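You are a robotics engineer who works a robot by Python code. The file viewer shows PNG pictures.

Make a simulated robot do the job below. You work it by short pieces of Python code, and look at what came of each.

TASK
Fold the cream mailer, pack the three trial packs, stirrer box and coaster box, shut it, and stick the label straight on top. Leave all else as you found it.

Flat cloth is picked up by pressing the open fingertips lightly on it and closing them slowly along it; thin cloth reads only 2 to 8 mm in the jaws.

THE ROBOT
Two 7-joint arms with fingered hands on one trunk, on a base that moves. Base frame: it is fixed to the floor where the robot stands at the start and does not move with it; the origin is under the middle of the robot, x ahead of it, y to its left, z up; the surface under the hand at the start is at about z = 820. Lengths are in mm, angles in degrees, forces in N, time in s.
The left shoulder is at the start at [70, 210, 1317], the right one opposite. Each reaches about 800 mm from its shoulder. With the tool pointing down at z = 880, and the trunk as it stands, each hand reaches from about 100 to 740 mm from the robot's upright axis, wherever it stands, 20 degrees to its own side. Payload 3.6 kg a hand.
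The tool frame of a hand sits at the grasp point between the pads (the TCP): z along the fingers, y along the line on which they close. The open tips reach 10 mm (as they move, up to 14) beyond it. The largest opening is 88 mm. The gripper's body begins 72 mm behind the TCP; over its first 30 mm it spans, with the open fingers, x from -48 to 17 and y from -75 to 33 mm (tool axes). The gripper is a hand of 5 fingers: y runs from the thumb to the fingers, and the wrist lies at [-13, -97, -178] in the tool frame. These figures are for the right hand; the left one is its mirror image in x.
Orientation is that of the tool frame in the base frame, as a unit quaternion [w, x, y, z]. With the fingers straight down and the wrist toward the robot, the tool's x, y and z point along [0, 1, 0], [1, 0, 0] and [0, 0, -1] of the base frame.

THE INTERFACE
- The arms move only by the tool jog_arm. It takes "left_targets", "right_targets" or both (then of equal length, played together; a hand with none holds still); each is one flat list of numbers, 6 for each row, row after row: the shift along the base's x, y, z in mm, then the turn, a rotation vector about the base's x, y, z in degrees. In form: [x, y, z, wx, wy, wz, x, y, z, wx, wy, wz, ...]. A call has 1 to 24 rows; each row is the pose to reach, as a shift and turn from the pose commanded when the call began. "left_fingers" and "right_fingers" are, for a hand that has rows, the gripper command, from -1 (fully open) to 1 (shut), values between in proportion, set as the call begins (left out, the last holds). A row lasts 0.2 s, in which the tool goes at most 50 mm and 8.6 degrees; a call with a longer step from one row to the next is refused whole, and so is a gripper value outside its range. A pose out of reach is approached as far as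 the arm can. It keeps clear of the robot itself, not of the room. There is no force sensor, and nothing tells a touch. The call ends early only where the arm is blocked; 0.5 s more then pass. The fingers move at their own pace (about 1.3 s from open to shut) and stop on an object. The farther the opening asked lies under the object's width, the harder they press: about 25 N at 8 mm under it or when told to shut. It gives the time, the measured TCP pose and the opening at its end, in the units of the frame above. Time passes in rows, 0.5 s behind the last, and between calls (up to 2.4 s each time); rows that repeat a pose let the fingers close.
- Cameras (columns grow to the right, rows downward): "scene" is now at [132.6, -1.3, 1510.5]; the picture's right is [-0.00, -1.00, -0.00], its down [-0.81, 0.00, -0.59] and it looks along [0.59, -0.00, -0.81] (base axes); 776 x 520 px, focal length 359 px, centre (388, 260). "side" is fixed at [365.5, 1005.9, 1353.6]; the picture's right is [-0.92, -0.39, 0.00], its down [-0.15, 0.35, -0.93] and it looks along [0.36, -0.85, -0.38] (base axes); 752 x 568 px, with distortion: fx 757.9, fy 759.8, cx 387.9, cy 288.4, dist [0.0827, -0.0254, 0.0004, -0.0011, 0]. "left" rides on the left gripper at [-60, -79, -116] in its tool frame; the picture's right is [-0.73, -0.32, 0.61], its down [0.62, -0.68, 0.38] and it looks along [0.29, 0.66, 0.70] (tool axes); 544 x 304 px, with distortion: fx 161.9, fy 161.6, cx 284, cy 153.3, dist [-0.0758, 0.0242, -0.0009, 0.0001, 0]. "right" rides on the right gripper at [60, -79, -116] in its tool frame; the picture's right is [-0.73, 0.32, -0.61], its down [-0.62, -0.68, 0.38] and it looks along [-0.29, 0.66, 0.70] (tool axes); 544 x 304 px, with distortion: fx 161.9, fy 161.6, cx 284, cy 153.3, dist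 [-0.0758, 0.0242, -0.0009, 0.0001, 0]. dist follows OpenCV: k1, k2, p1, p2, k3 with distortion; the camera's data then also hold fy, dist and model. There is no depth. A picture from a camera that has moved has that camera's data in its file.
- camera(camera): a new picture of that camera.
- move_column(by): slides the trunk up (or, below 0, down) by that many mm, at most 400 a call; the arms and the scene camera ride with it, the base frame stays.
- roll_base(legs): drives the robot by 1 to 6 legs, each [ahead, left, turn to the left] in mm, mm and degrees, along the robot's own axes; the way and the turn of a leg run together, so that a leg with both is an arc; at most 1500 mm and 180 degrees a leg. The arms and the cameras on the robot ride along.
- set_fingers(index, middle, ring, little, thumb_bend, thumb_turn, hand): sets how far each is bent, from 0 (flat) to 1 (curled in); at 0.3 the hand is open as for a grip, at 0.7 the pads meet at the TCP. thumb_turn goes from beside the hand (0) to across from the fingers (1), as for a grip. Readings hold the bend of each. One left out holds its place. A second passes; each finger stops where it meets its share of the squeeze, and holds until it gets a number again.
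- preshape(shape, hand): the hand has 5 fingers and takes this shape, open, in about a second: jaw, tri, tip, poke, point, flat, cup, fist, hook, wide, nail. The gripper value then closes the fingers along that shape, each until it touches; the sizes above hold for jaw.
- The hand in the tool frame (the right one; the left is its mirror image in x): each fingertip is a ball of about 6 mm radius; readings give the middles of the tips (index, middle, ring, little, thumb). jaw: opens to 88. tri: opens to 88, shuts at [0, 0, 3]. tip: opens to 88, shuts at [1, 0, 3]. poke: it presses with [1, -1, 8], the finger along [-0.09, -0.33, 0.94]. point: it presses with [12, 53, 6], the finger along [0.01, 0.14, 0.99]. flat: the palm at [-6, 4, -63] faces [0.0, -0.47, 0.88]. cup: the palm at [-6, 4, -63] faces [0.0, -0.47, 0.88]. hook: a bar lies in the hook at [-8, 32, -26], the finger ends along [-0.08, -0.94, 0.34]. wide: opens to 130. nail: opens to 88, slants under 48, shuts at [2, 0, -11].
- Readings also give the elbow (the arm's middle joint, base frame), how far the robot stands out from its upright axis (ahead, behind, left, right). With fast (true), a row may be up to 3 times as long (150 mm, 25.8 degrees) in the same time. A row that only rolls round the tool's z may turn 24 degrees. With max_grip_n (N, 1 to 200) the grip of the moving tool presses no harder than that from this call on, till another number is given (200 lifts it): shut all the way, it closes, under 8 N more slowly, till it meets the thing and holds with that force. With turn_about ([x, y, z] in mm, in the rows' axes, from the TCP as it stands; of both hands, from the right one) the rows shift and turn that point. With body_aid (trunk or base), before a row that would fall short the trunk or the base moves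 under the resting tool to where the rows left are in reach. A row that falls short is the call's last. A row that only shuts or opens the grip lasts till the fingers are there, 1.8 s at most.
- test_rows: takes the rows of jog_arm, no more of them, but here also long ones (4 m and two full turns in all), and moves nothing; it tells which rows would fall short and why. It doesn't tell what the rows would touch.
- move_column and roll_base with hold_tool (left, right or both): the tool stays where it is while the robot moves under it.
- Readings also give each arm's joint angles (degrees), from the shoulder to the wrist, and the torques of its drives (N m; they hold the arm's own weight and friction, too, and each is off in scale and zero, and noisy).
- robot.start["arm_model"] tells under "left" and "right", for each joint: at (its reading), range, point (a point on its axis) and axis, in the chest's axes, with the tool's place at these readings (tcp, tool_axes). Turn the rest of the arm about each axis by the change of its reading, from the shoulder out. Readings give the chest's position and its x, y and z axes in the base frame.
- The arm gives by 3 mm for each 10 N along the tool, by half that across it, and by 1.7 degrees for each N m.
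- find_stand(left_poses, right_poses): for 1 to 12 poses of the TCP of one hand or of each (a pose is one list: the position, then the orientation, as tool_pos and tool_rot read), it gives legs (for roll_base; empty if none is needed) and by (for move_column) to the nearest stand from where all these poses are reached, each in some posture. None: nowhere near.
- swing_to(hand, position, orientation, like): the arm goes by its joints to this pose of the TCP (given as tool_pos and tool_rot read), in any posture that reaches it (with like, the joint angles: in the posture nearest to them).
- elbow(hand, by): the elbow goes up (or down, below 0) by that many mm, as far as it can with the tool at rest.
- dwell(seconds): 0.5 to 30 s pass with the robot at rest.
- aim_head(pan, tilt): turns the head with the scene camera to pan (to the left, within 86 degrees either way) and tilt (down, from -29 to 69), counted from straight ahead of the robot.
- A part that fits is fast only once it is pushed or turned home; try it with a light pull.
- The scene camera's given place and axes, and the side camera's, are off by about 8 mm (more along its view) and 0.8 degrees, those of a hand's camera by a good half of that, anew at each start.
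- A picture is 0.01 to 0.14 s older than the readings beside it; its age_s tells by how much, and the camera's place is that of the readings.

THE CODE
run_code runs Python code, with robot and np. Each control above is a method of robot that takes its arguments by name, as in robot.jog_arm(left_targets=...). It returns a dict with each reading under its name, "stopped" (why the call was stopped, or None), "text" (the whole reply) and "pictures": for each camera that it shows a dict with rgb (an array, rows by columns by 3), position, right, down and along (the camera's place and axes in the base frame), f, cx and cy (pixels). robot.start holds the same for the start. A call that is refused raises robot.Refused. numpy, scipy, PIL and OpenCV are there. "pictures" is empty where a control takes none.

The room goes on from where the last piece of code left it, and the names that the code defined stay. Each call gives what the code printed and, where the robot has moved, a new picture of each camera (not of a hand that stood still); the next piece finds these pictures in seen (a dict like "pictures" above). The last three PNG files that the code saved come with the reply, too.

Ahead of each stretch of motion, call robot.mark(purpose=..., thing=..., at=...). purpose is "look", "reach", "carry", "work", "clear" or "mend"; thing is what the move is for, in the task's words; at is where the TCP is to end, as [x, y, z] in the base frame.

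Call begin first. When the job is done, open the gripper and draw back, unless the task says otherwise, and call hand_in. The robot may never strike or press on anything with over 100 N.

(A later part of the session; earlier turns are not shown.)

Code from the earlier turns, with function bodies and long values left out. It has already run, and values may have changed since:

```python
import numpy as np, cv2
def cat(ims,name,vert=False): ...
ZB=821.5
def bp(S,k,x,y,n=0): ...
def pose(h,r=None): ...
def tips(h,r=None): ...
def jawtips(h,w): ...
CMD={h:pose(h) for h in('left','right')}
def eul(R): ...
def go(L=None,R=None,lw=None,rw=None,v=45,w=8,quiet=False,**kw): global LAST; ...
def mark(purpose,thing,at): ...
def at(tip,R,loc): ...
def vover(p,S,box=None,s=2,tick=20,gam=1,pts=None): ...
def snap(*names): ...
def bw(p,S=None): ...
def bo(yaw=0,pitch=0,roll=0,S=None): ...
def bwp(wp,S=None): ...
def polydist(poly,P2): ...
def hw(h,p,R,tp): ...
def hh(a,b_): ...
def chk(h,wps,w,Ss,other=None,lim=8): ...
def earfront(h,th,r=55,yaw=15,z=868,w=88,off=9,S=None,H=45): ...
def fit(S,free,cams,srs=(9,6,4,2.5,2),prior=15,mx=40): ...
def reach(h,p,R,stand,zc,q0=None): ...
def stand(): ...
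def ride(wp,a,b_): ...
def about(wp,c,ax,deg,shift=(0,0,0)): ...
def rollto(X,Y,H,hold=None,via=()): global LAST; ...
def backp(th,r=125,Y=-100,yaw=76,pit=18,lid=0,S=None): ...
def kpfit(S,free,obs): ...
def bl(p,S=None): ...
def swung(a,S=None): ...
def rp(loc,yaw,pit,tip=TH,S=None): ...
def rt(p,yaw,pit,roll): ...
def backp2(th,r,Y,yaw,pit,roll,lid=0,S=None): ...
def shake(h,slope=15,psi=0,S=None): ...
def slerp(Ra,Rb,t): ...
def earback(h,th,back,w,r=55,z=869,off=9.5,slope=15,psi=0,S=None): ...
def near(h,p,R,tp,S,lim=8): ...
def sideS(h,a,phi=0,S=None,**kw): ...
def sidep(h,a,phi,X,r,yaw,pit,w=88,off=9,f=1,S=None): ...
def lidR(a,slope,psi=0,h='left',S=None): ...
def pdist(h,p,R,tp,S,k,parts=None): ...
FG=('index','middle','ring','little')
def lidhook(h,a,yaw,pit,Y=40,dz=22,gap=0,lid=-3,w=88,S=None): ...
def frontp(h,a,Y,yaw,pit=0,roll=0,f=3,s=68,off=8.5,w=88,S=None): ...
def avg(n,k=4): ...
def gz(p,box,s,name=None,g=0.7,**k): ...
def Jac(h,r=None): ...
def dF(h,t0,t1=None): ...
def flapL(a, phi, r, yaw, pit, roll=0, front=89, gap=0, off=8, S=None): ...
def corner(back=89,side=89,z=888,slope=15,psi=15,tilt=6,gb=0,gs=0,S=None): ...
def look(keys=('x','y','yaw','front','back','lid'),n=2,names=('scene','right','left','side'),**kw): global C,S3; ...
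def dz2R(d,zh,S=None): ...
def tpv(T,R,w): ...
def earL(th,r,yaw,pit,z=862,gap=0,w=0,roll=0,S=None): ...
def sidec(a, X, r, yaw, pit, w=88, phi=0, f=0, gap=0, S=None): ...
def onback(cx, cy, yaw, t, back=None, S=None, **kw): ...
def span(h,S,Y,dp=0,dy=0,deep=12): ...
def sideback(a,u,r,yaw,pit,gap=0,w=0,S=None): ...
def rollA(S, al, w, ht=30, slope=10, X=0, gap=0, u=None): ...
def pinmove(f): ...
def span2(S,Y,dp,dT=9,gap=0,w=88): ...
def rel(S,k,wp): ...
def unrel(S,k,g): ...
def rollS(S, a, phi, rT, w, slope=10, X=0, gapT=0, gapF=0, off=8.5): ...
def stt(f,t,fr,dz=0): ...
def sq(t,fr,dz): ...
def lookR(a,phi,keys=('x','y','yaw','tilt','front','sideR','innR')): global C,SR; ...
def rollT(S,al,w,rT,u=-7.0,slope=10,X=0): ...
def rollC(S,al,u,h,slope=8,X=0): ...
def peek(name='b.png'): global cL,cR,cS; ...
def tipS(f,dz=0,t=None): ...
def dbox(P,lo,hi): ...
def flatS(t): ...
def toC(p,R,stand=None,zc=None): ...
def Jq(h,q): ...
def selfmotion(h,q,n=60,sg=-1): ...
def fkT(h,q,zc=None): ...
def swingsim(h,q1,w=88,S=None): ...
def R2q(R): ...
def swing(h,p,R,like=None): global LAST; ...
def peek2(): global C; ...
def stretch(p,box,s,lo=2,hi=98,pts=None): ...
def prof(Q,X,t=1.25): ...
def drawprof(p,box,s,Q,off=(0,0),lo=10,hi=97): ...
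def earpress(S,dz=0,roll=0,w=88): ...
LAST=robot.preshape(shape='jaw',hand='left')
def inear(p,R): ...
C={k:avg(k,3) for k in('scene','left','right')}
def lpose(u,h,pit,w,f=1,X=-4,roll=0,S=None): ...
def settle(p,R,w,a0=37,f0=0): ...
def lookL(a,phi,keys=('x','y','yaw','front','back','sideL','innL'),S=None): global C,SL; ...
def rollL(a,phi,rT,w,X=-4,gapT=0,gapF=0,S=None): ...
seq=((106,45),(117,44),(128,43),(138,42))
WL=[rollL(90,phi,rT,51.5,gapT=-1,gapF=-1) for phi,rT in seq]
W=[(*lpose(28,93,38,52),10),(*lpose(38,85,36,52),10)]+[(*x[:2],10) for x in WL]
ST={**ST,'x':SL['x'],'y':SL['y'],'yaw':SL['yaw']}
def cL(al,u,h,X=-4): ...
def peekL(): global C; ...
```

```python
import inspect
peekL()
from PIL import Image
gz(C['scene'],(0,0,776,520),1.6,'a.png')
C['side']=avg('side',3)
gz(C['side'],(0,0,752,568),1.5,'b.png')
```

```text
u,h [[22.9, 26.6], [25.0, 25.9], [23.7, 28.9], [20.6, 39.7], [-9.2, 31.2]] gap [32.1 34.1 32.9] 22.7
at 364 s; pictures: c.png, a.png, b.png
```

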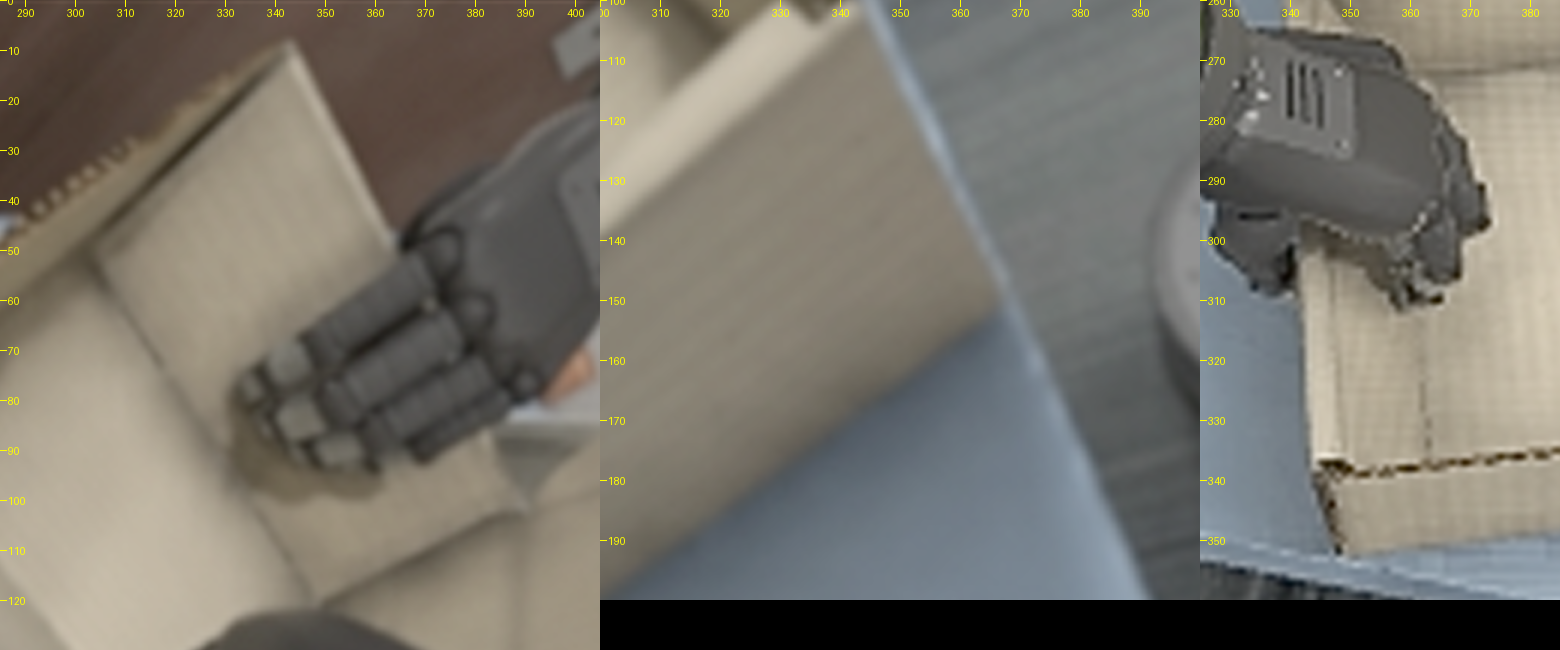

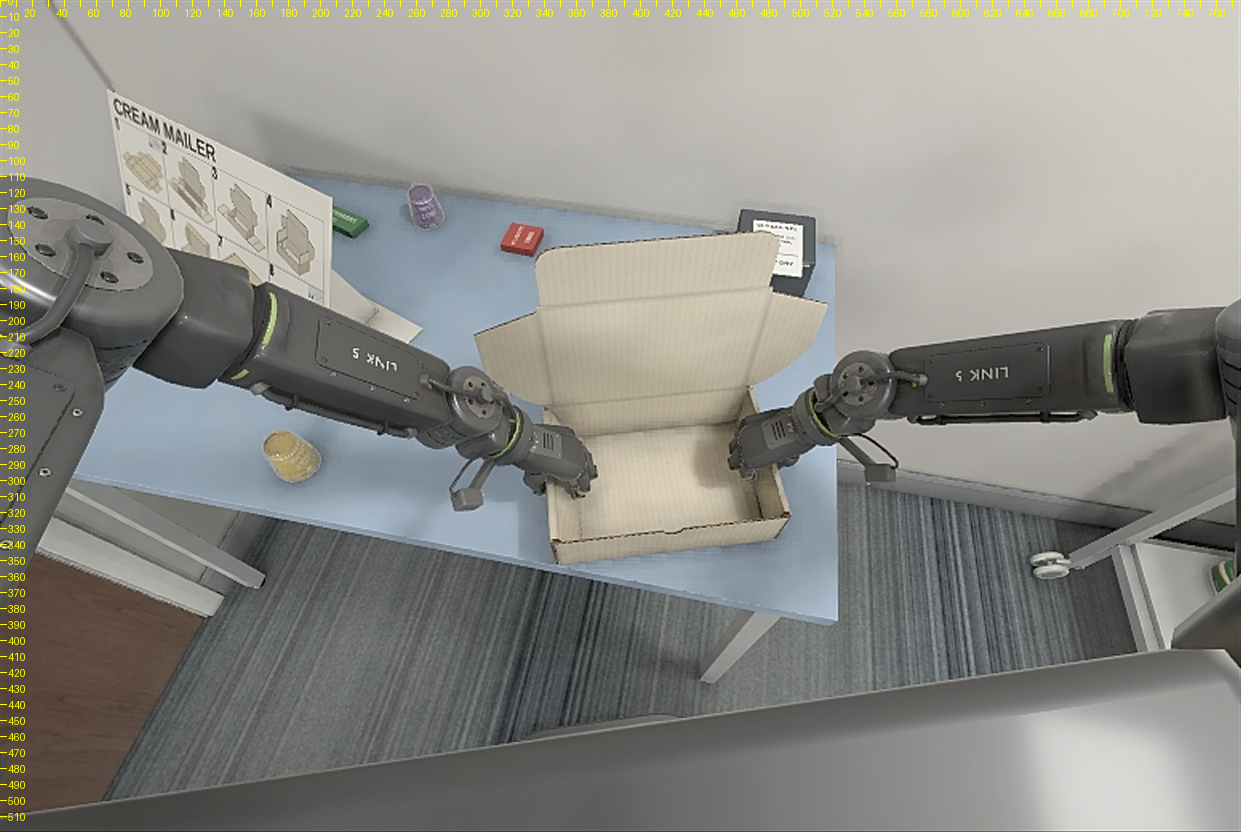

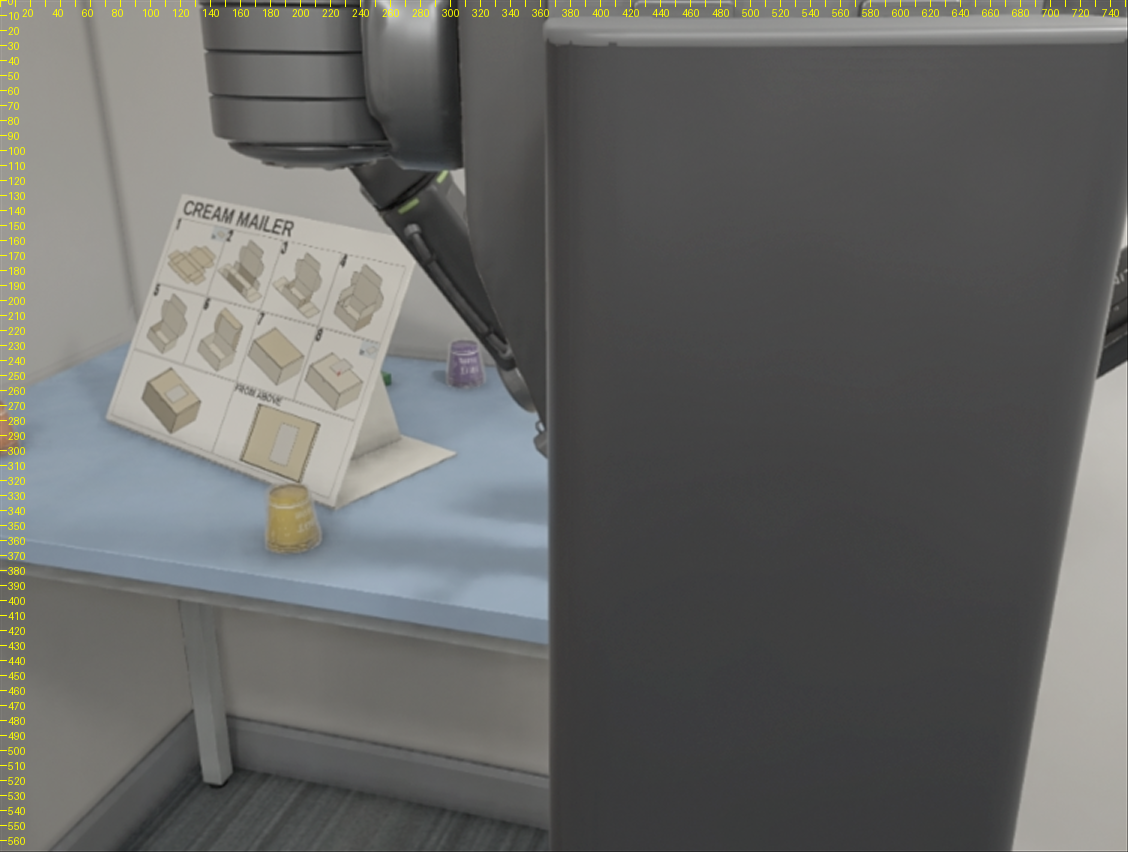

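```python
mark('work','cream mailer left flap',cL(-4,5,29)[0])
go(L=[cL(-4,5,29)],lw=0,max_grip_n=20)
peekL()
```

```text
left p [-43.1  20.4 851.8] ypr [-72.6  -3.8  -0. ] err [ 0.4 -1.   1.3] [-0.2 -0.  -0.2] w 21.8 q [86, 11, -144, 85, -17, 8, 96]
u,h [[23.2, 26.5], [24.0, 26.9], [23.0, 29.6], [21.1, 39.6], [-9.2, 29.1]] gap [32.4 33.2 32.2] 21.8
at 366 s; pictures: scene, left, side, c.png
```

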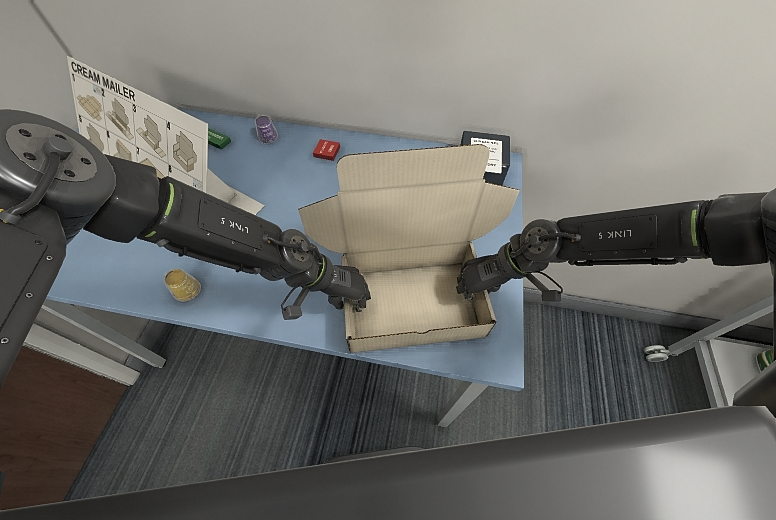

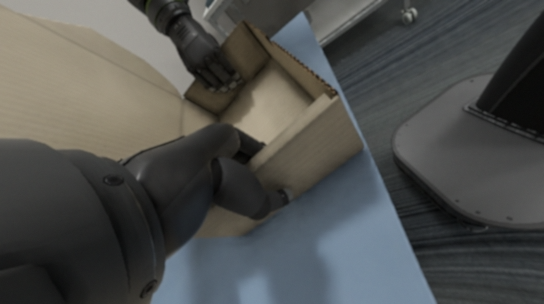

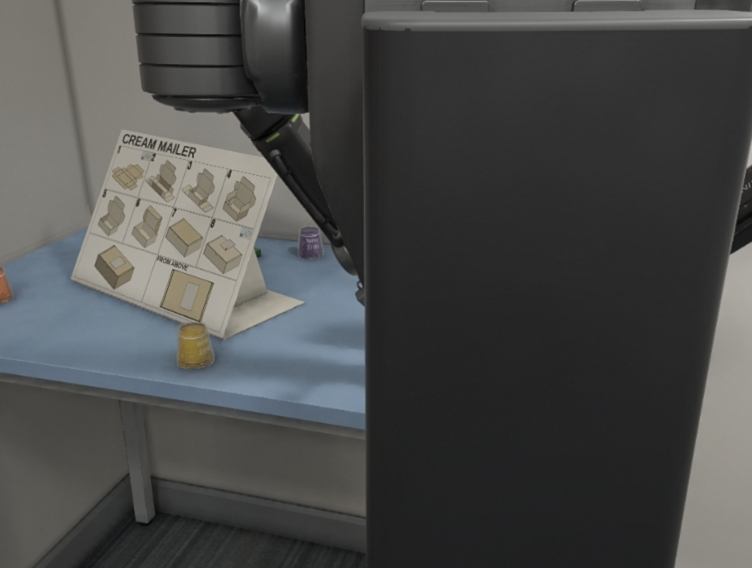

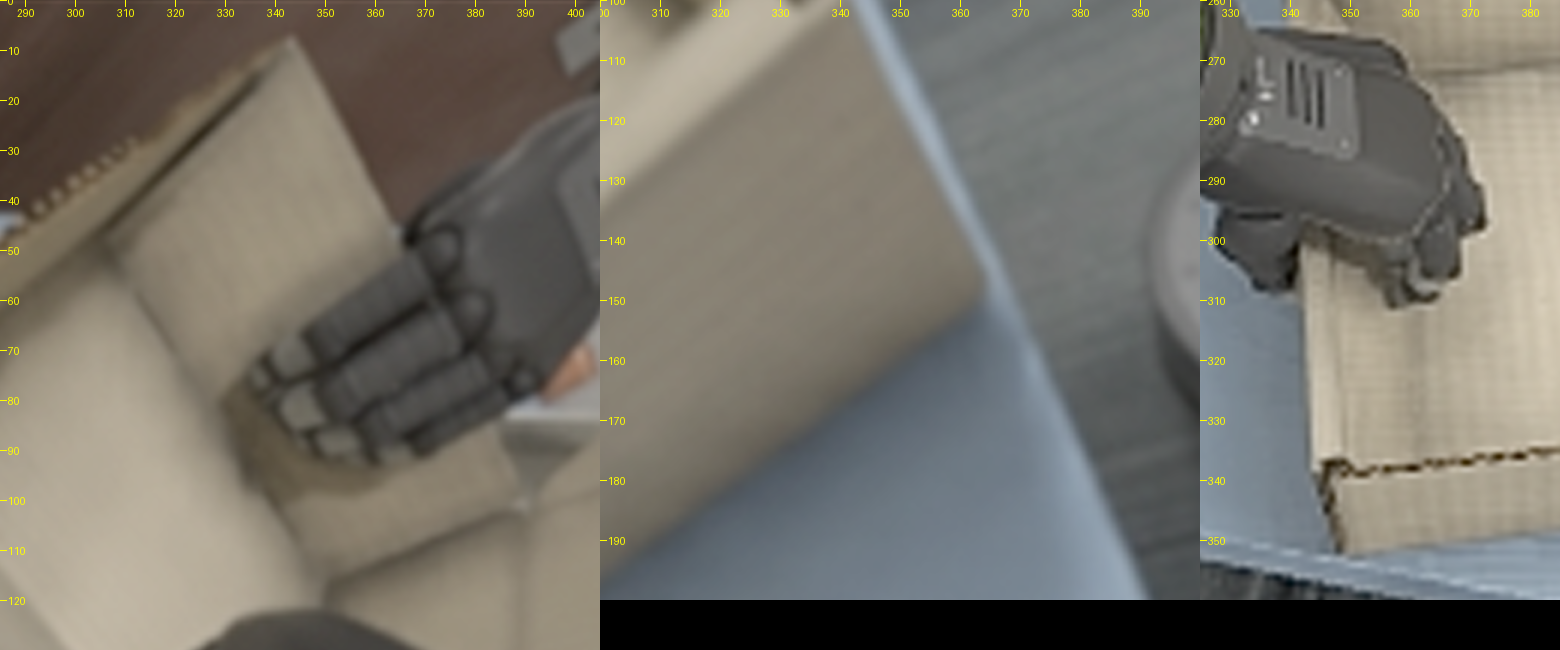

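```python
go(L=[cL(-4,5.5,27)],lw=0,max_grip_n=200)
peekL()
```

```text
left p [-44.5  21.6 851.7] ypr [-72.3  -4.    0.1] err [-1.1  0.7  3.2] [ 0.1 -0.1  0.1] w 6.4 q [86, 11, -144, 85, -17, 8, 96]
u,h [[11.9, 26.4], [11.4, 27.5], [13.6, 30.3], [12.0, 39.5], [-4.7, 29.1]] gap [16.6 16.1 18.3] 6.4
at 367 s; pictures: scene, left, side, c.png
```

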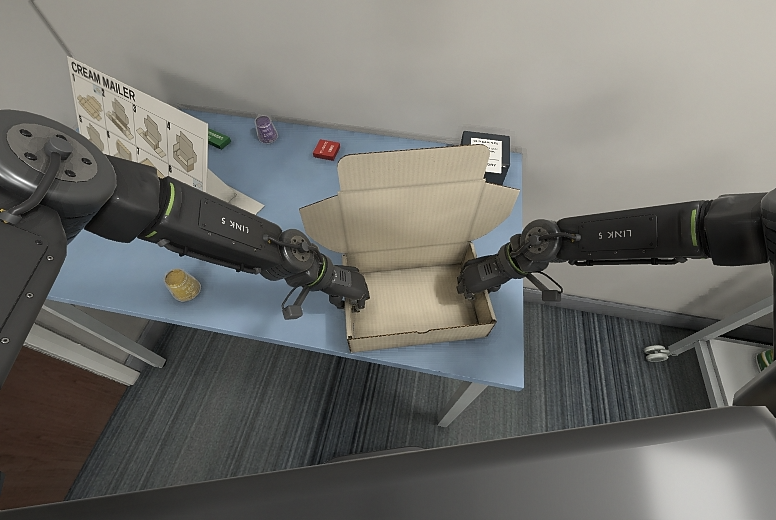

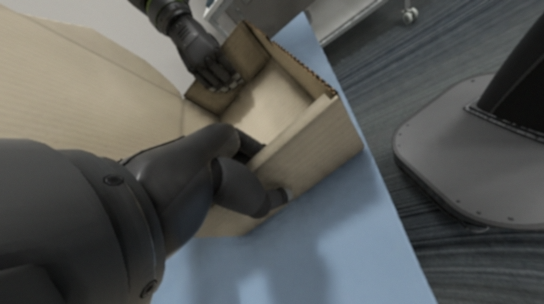

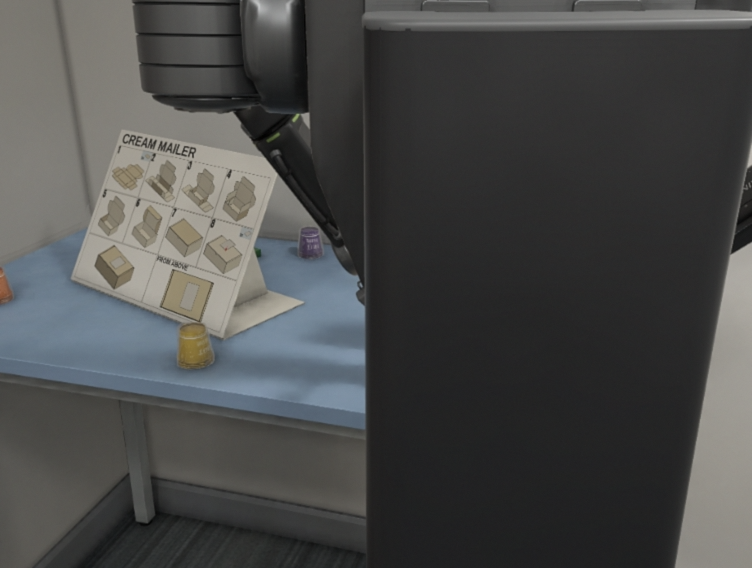

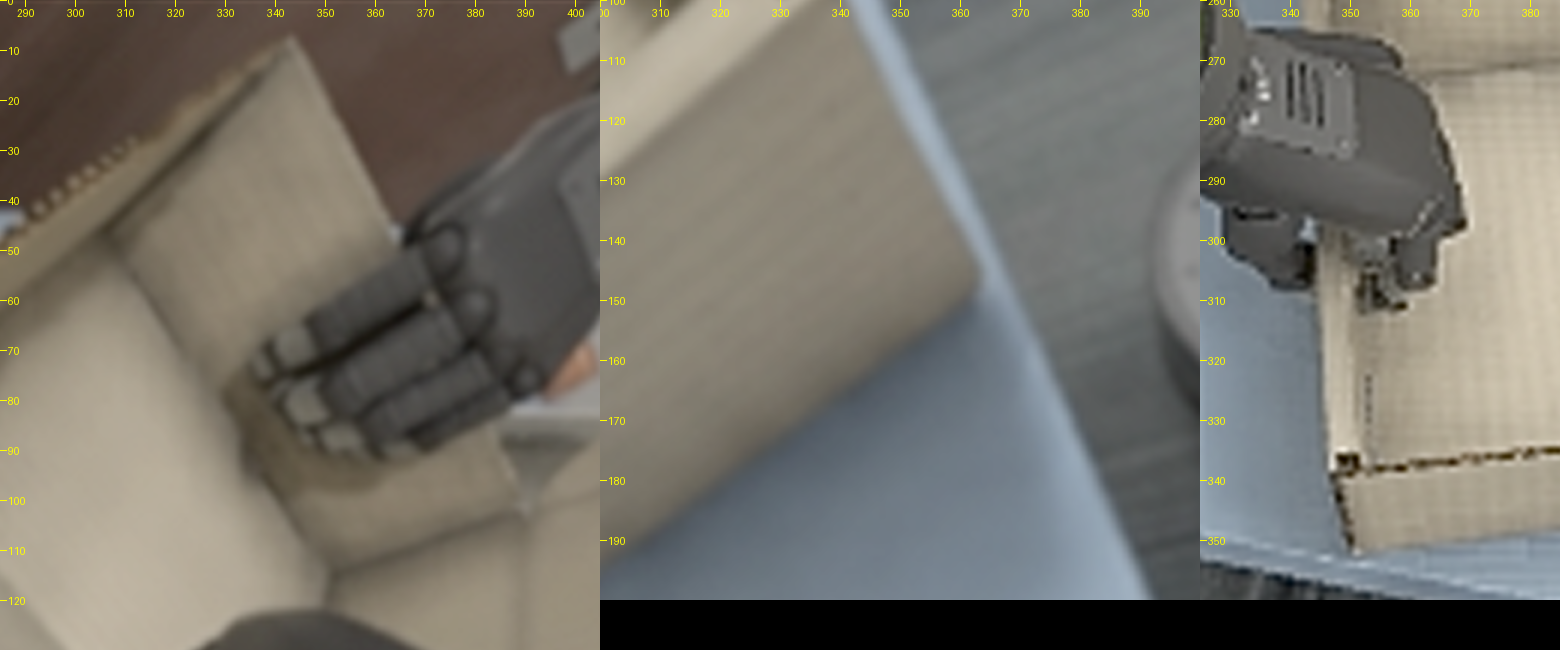

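```python
C={k:avg(k,6) for k in('scene','left','right')}
cat([gz(C['left'],(230,70,400,250),5,None),gz(C['right'],(290,0,400,125),7,None)],'c.png')
S=dict(ST); S.update(sideL=90,stripL=90,innL=90,feL=90,beL=90)
S1=fit(S,['x','y','yaw','z','roll','front','back'],[C['scene'],C['left'],C['right']],mx=12); print(S1)
cat([vover(C['left'],S1,(200,30,400,250),4),vover(C['right'],S1,(200,0,440,200),4)],'a.png')
```

```text
{'x': 0.1, 'y': -98.8, 'yaw': 17.6, 'front': 88.9, 'feL': 90, 'feR': 90, 'back': 89.4, 'lid': -2.4, 'beR': 90, 'sideR': 90, 'stripR': 90.0, 'innR': 90.0, 'beL': 90, 'tilt': 0, 'z': 1.6, 'roll': 0.0, 'sideL': 90, 'innL': 90, 'stripL': 90}
at 367 s; pictures: c.png, a.png
```

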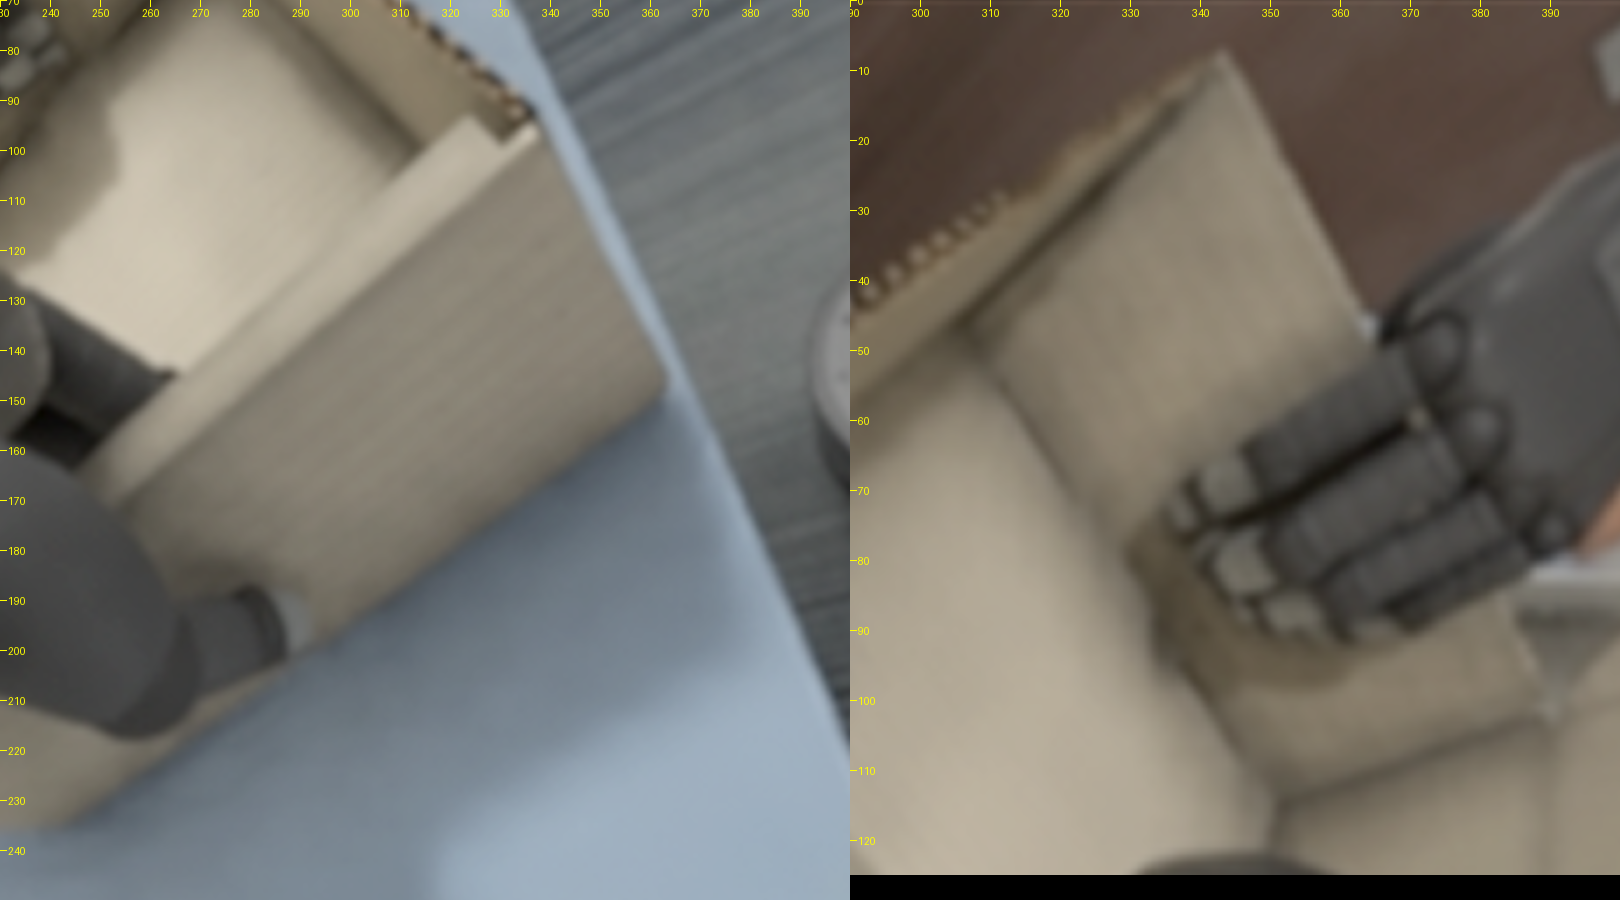

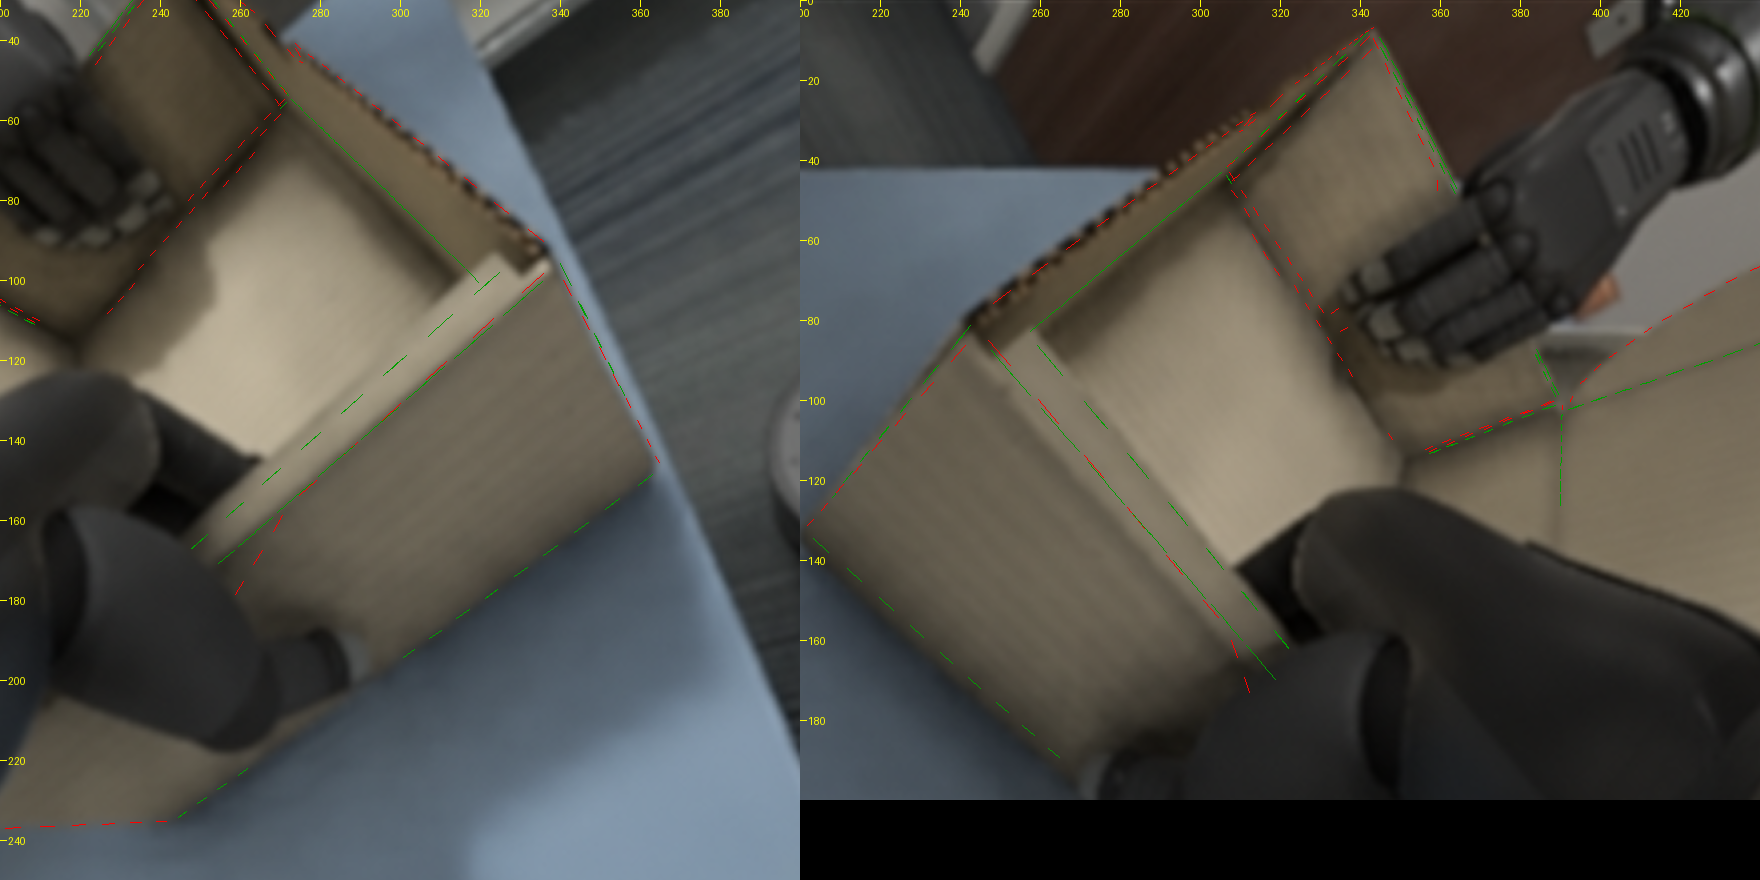

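```python
go(L=[cL(-4,5.5,31)],lw=36)
peekL()
cat([gz(C['left'],(230,70,400,250),5,None),gz(C['right'],(290,0,400,125),7,None)],'a.png')
```

```text
left p [-44.7  21.8 852.3] ypr [-72.4  -4.    0.1] err [-1.4  0.9 -0.2] [ 0.1 -0.1  0. ] w 34.6 q [87, 11, -145, 86, -17, 8, 96]
u,h [[28.5, 26.6], [28.0, 26.3], [27.6, 28.8], [30.9, 39.4], [-21.2, 29.9]] gap [49.7 49.2 48.8] 34.6
at 368 s; pictures: scene, left, side, c.png, a.png
```

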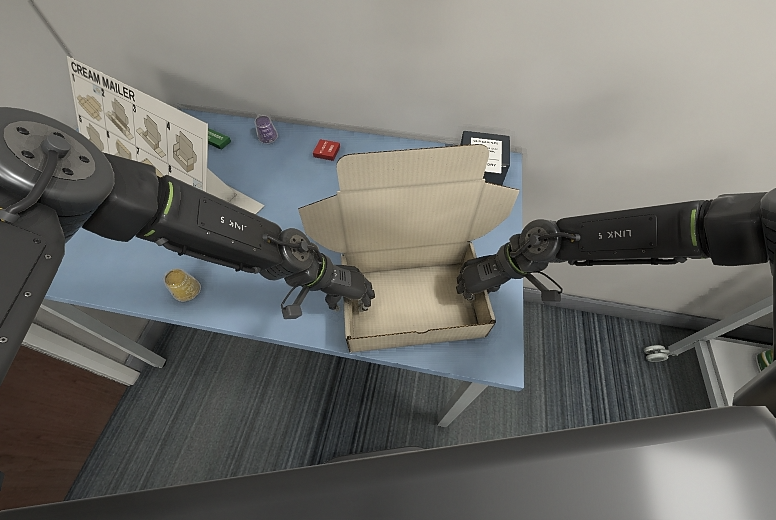

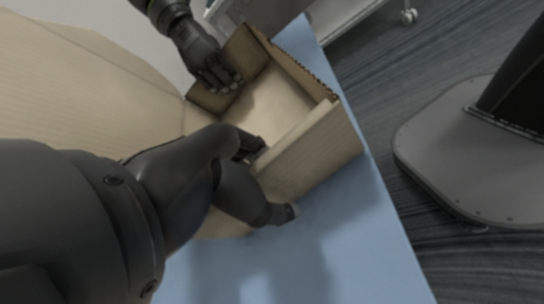

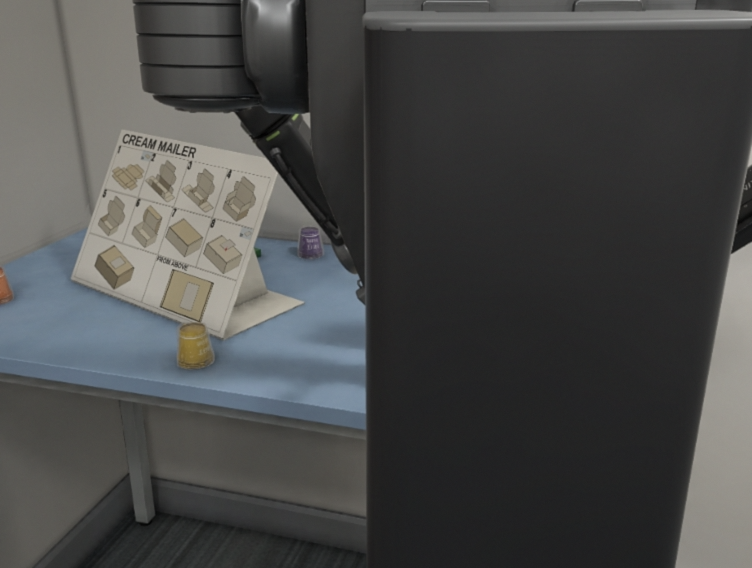

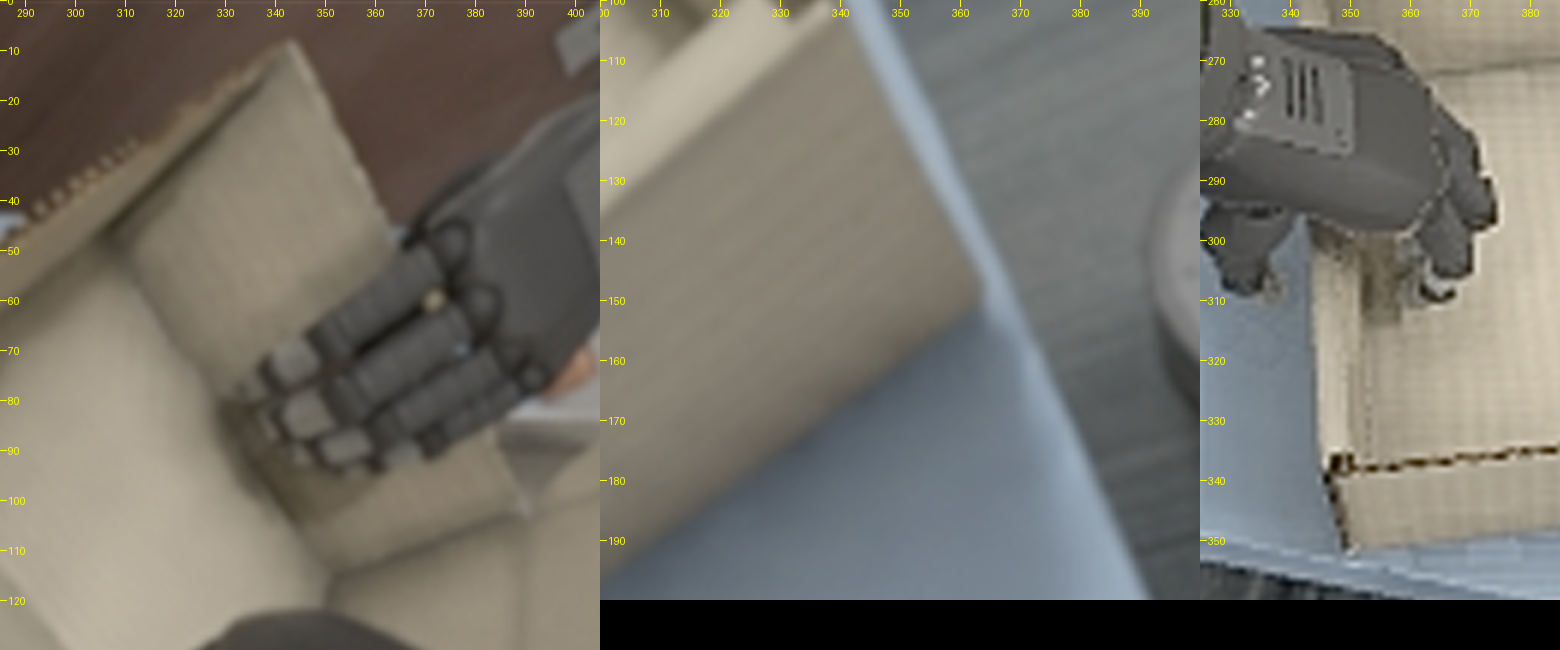

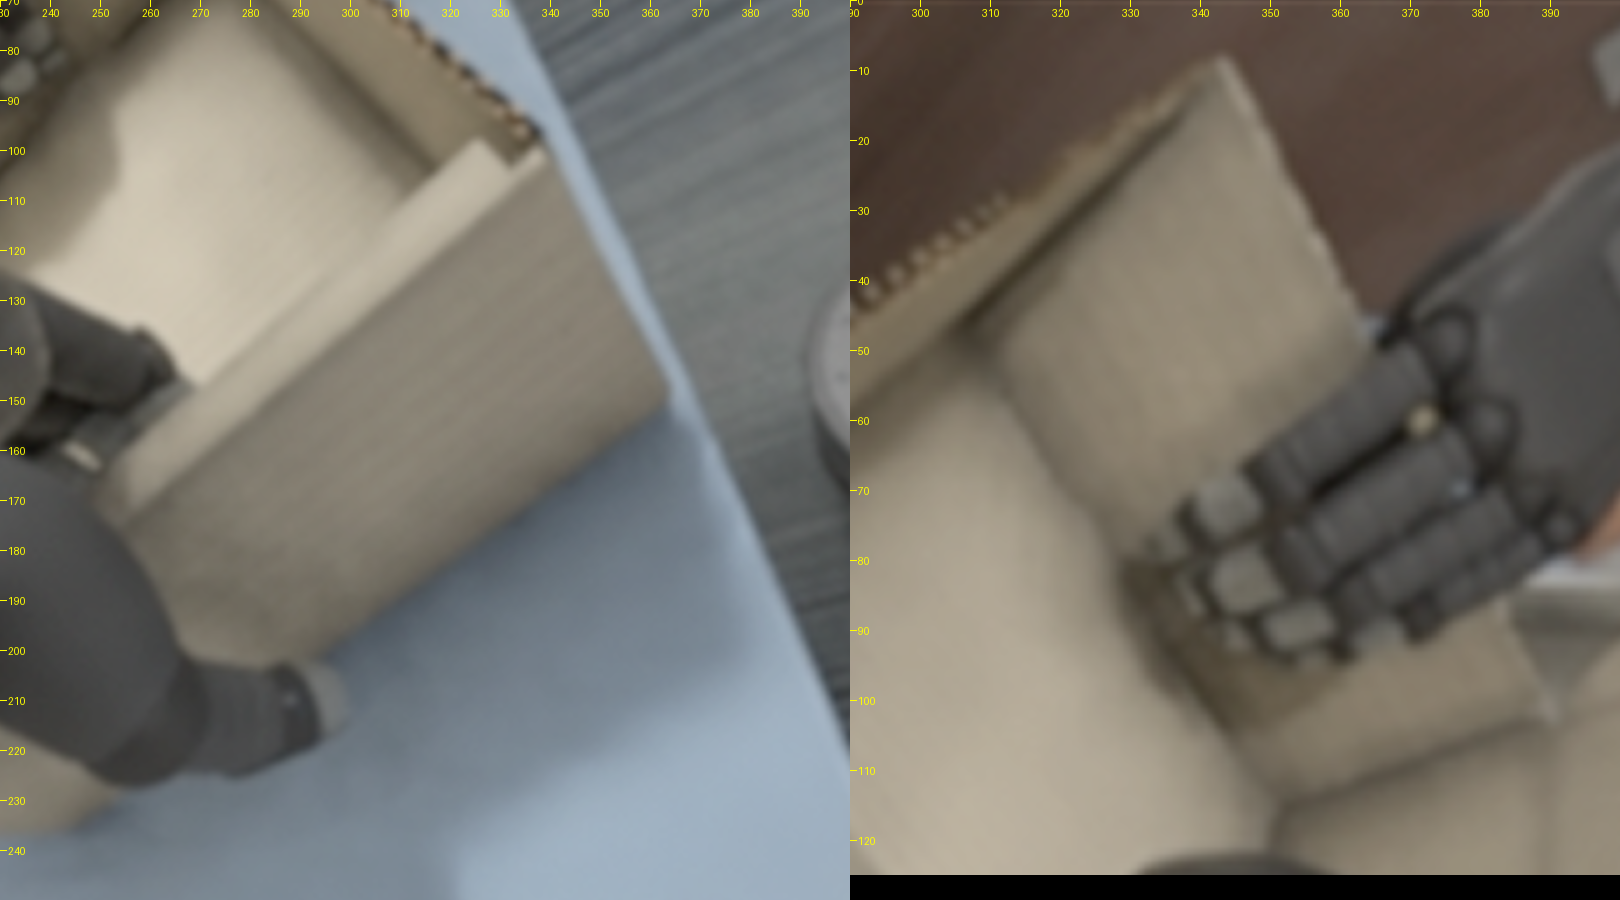

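```python
C={k:avg(k,8) for k in('scene','left','right')}
ST.update(sideL=90,stripL=90,innL=90,feL=90,beL=90,x=0,y=-98.8)
cat([gz(C['left'],(180,10,300,130),7,None),gz(C['scene'],(450,235,510,335),8.4,None)],'c.png')
cat([gz(C['right'],(230,60,350,190),7,None),gz(C['scene'],(330,255,380,360),8.4,None)],'a.png')
```

```text
at 368 s; pictures: c.png, a.png
```

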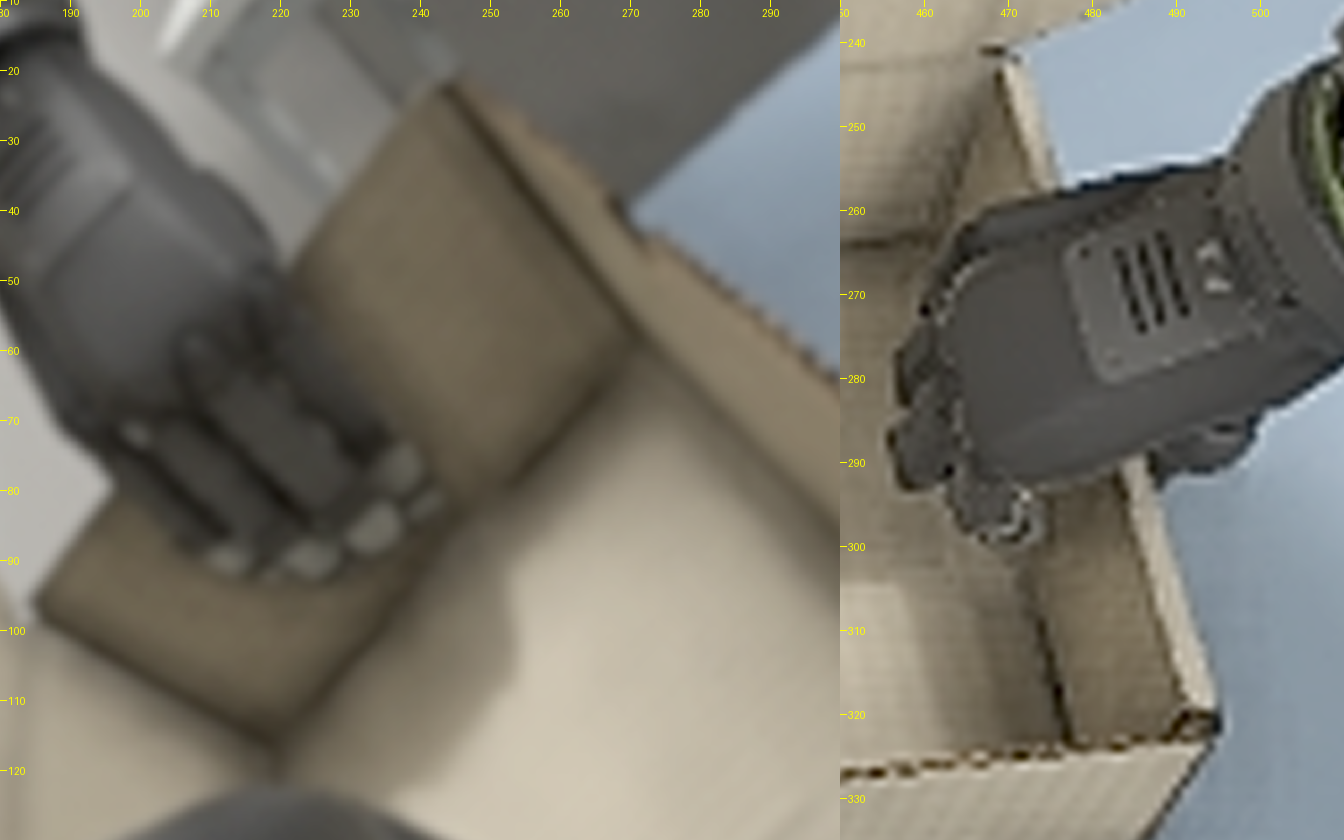

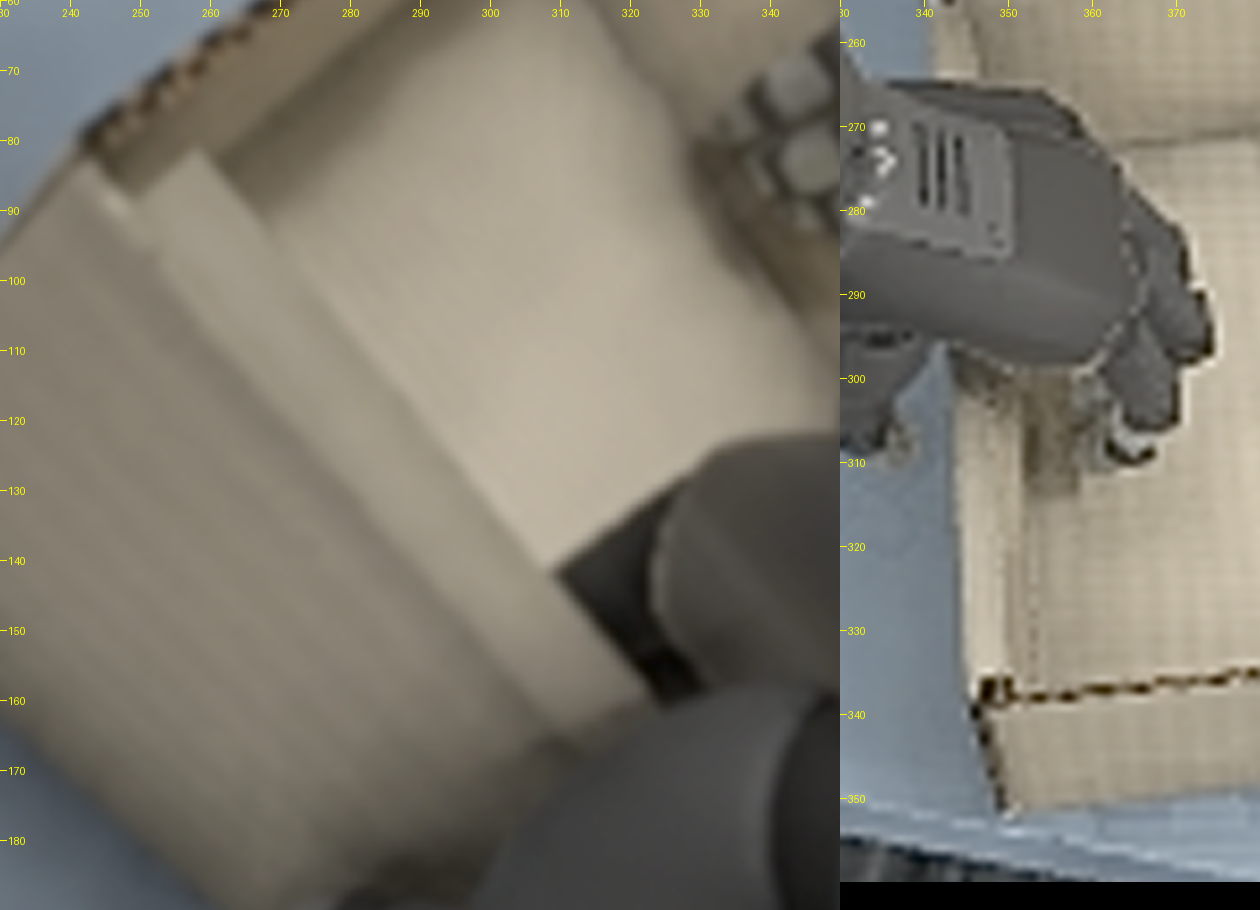

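```python
p,R=pose('right'); print(bl(p), (np.array([bl(x) for x in tips('right')])-[0,0,ZB]).round(1))
print('palm',bl(p+R@np.array([-6,4,-63]))-[0,0,ZB])
print(CMD['right'][0],eul(CMD['right'][1]),p,eul(R))
```

```text
[  -5.44 -129.82  846.9 ] [[  -8.7 -122.4   21.1]
 [   2.8 -121.5   24.5]
 [  16.6 -120.7   28.2]
 [  27.1 -118.7   40. ]
 [  -5.4 -137.6   24.5]]
palm [  -7.99 -118.6    87.76]
[  33.63 -222.54  846.5 ] [108.8  -7.   -7.5] [  34.07 -224.19  846.9 ] [109.41  -6.67  -7.53]
at 368 s; pictures: none, as the robot has not moved
```

```python
tqR0=list(LAST['right_joint torques']); refR=C['right']
def peekR():
    global C
    C={k:avg(k,4) for k in('scene','left','right')}
    T=np.array([bl(x) for x in tips('right')]); print('u,h',np.c_[132.5+T[:,1],T[:,2]-ZB].round(1).tolist(),'gap',(T[:3,1]-T[4,1]).round(1),LAST['right_width'],'F',dF('right',tqR0))
    cat([gz(refR,(225,50,335,170),5,None),gz(C['right'],(225,50,335,170),5,None),gz(C['scene'],(460,275,510,335),10,None)],'c.png')
pR0,RR0=CMD['right']
mark('work','cream mailer right flap',pR0+[0,0,-8])
go(R=[(pR0+[0,0,-7],RR0,10)],rw=0,max_grip_n=14)
peekR()
```

```text
right p [  34.9 -221.   842.7] ypr [109.2  -6.6  -7.6] err [1.2 1.6 3.2] [ 0.4 -0.   0.5] w 7.5 q [73, 53, -123, 90, -60, 23, 95]
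u,h [[11.5, 16.9], [13.3, 21.4], [14.2, 23.1], [15.9, 36.1], [-3.7, 19.9]] gap [15.2 17.  17.9] 7.5 F [  0.8   1.1 -12. ]
at 369 s; pictures: scene, side, c.png
```

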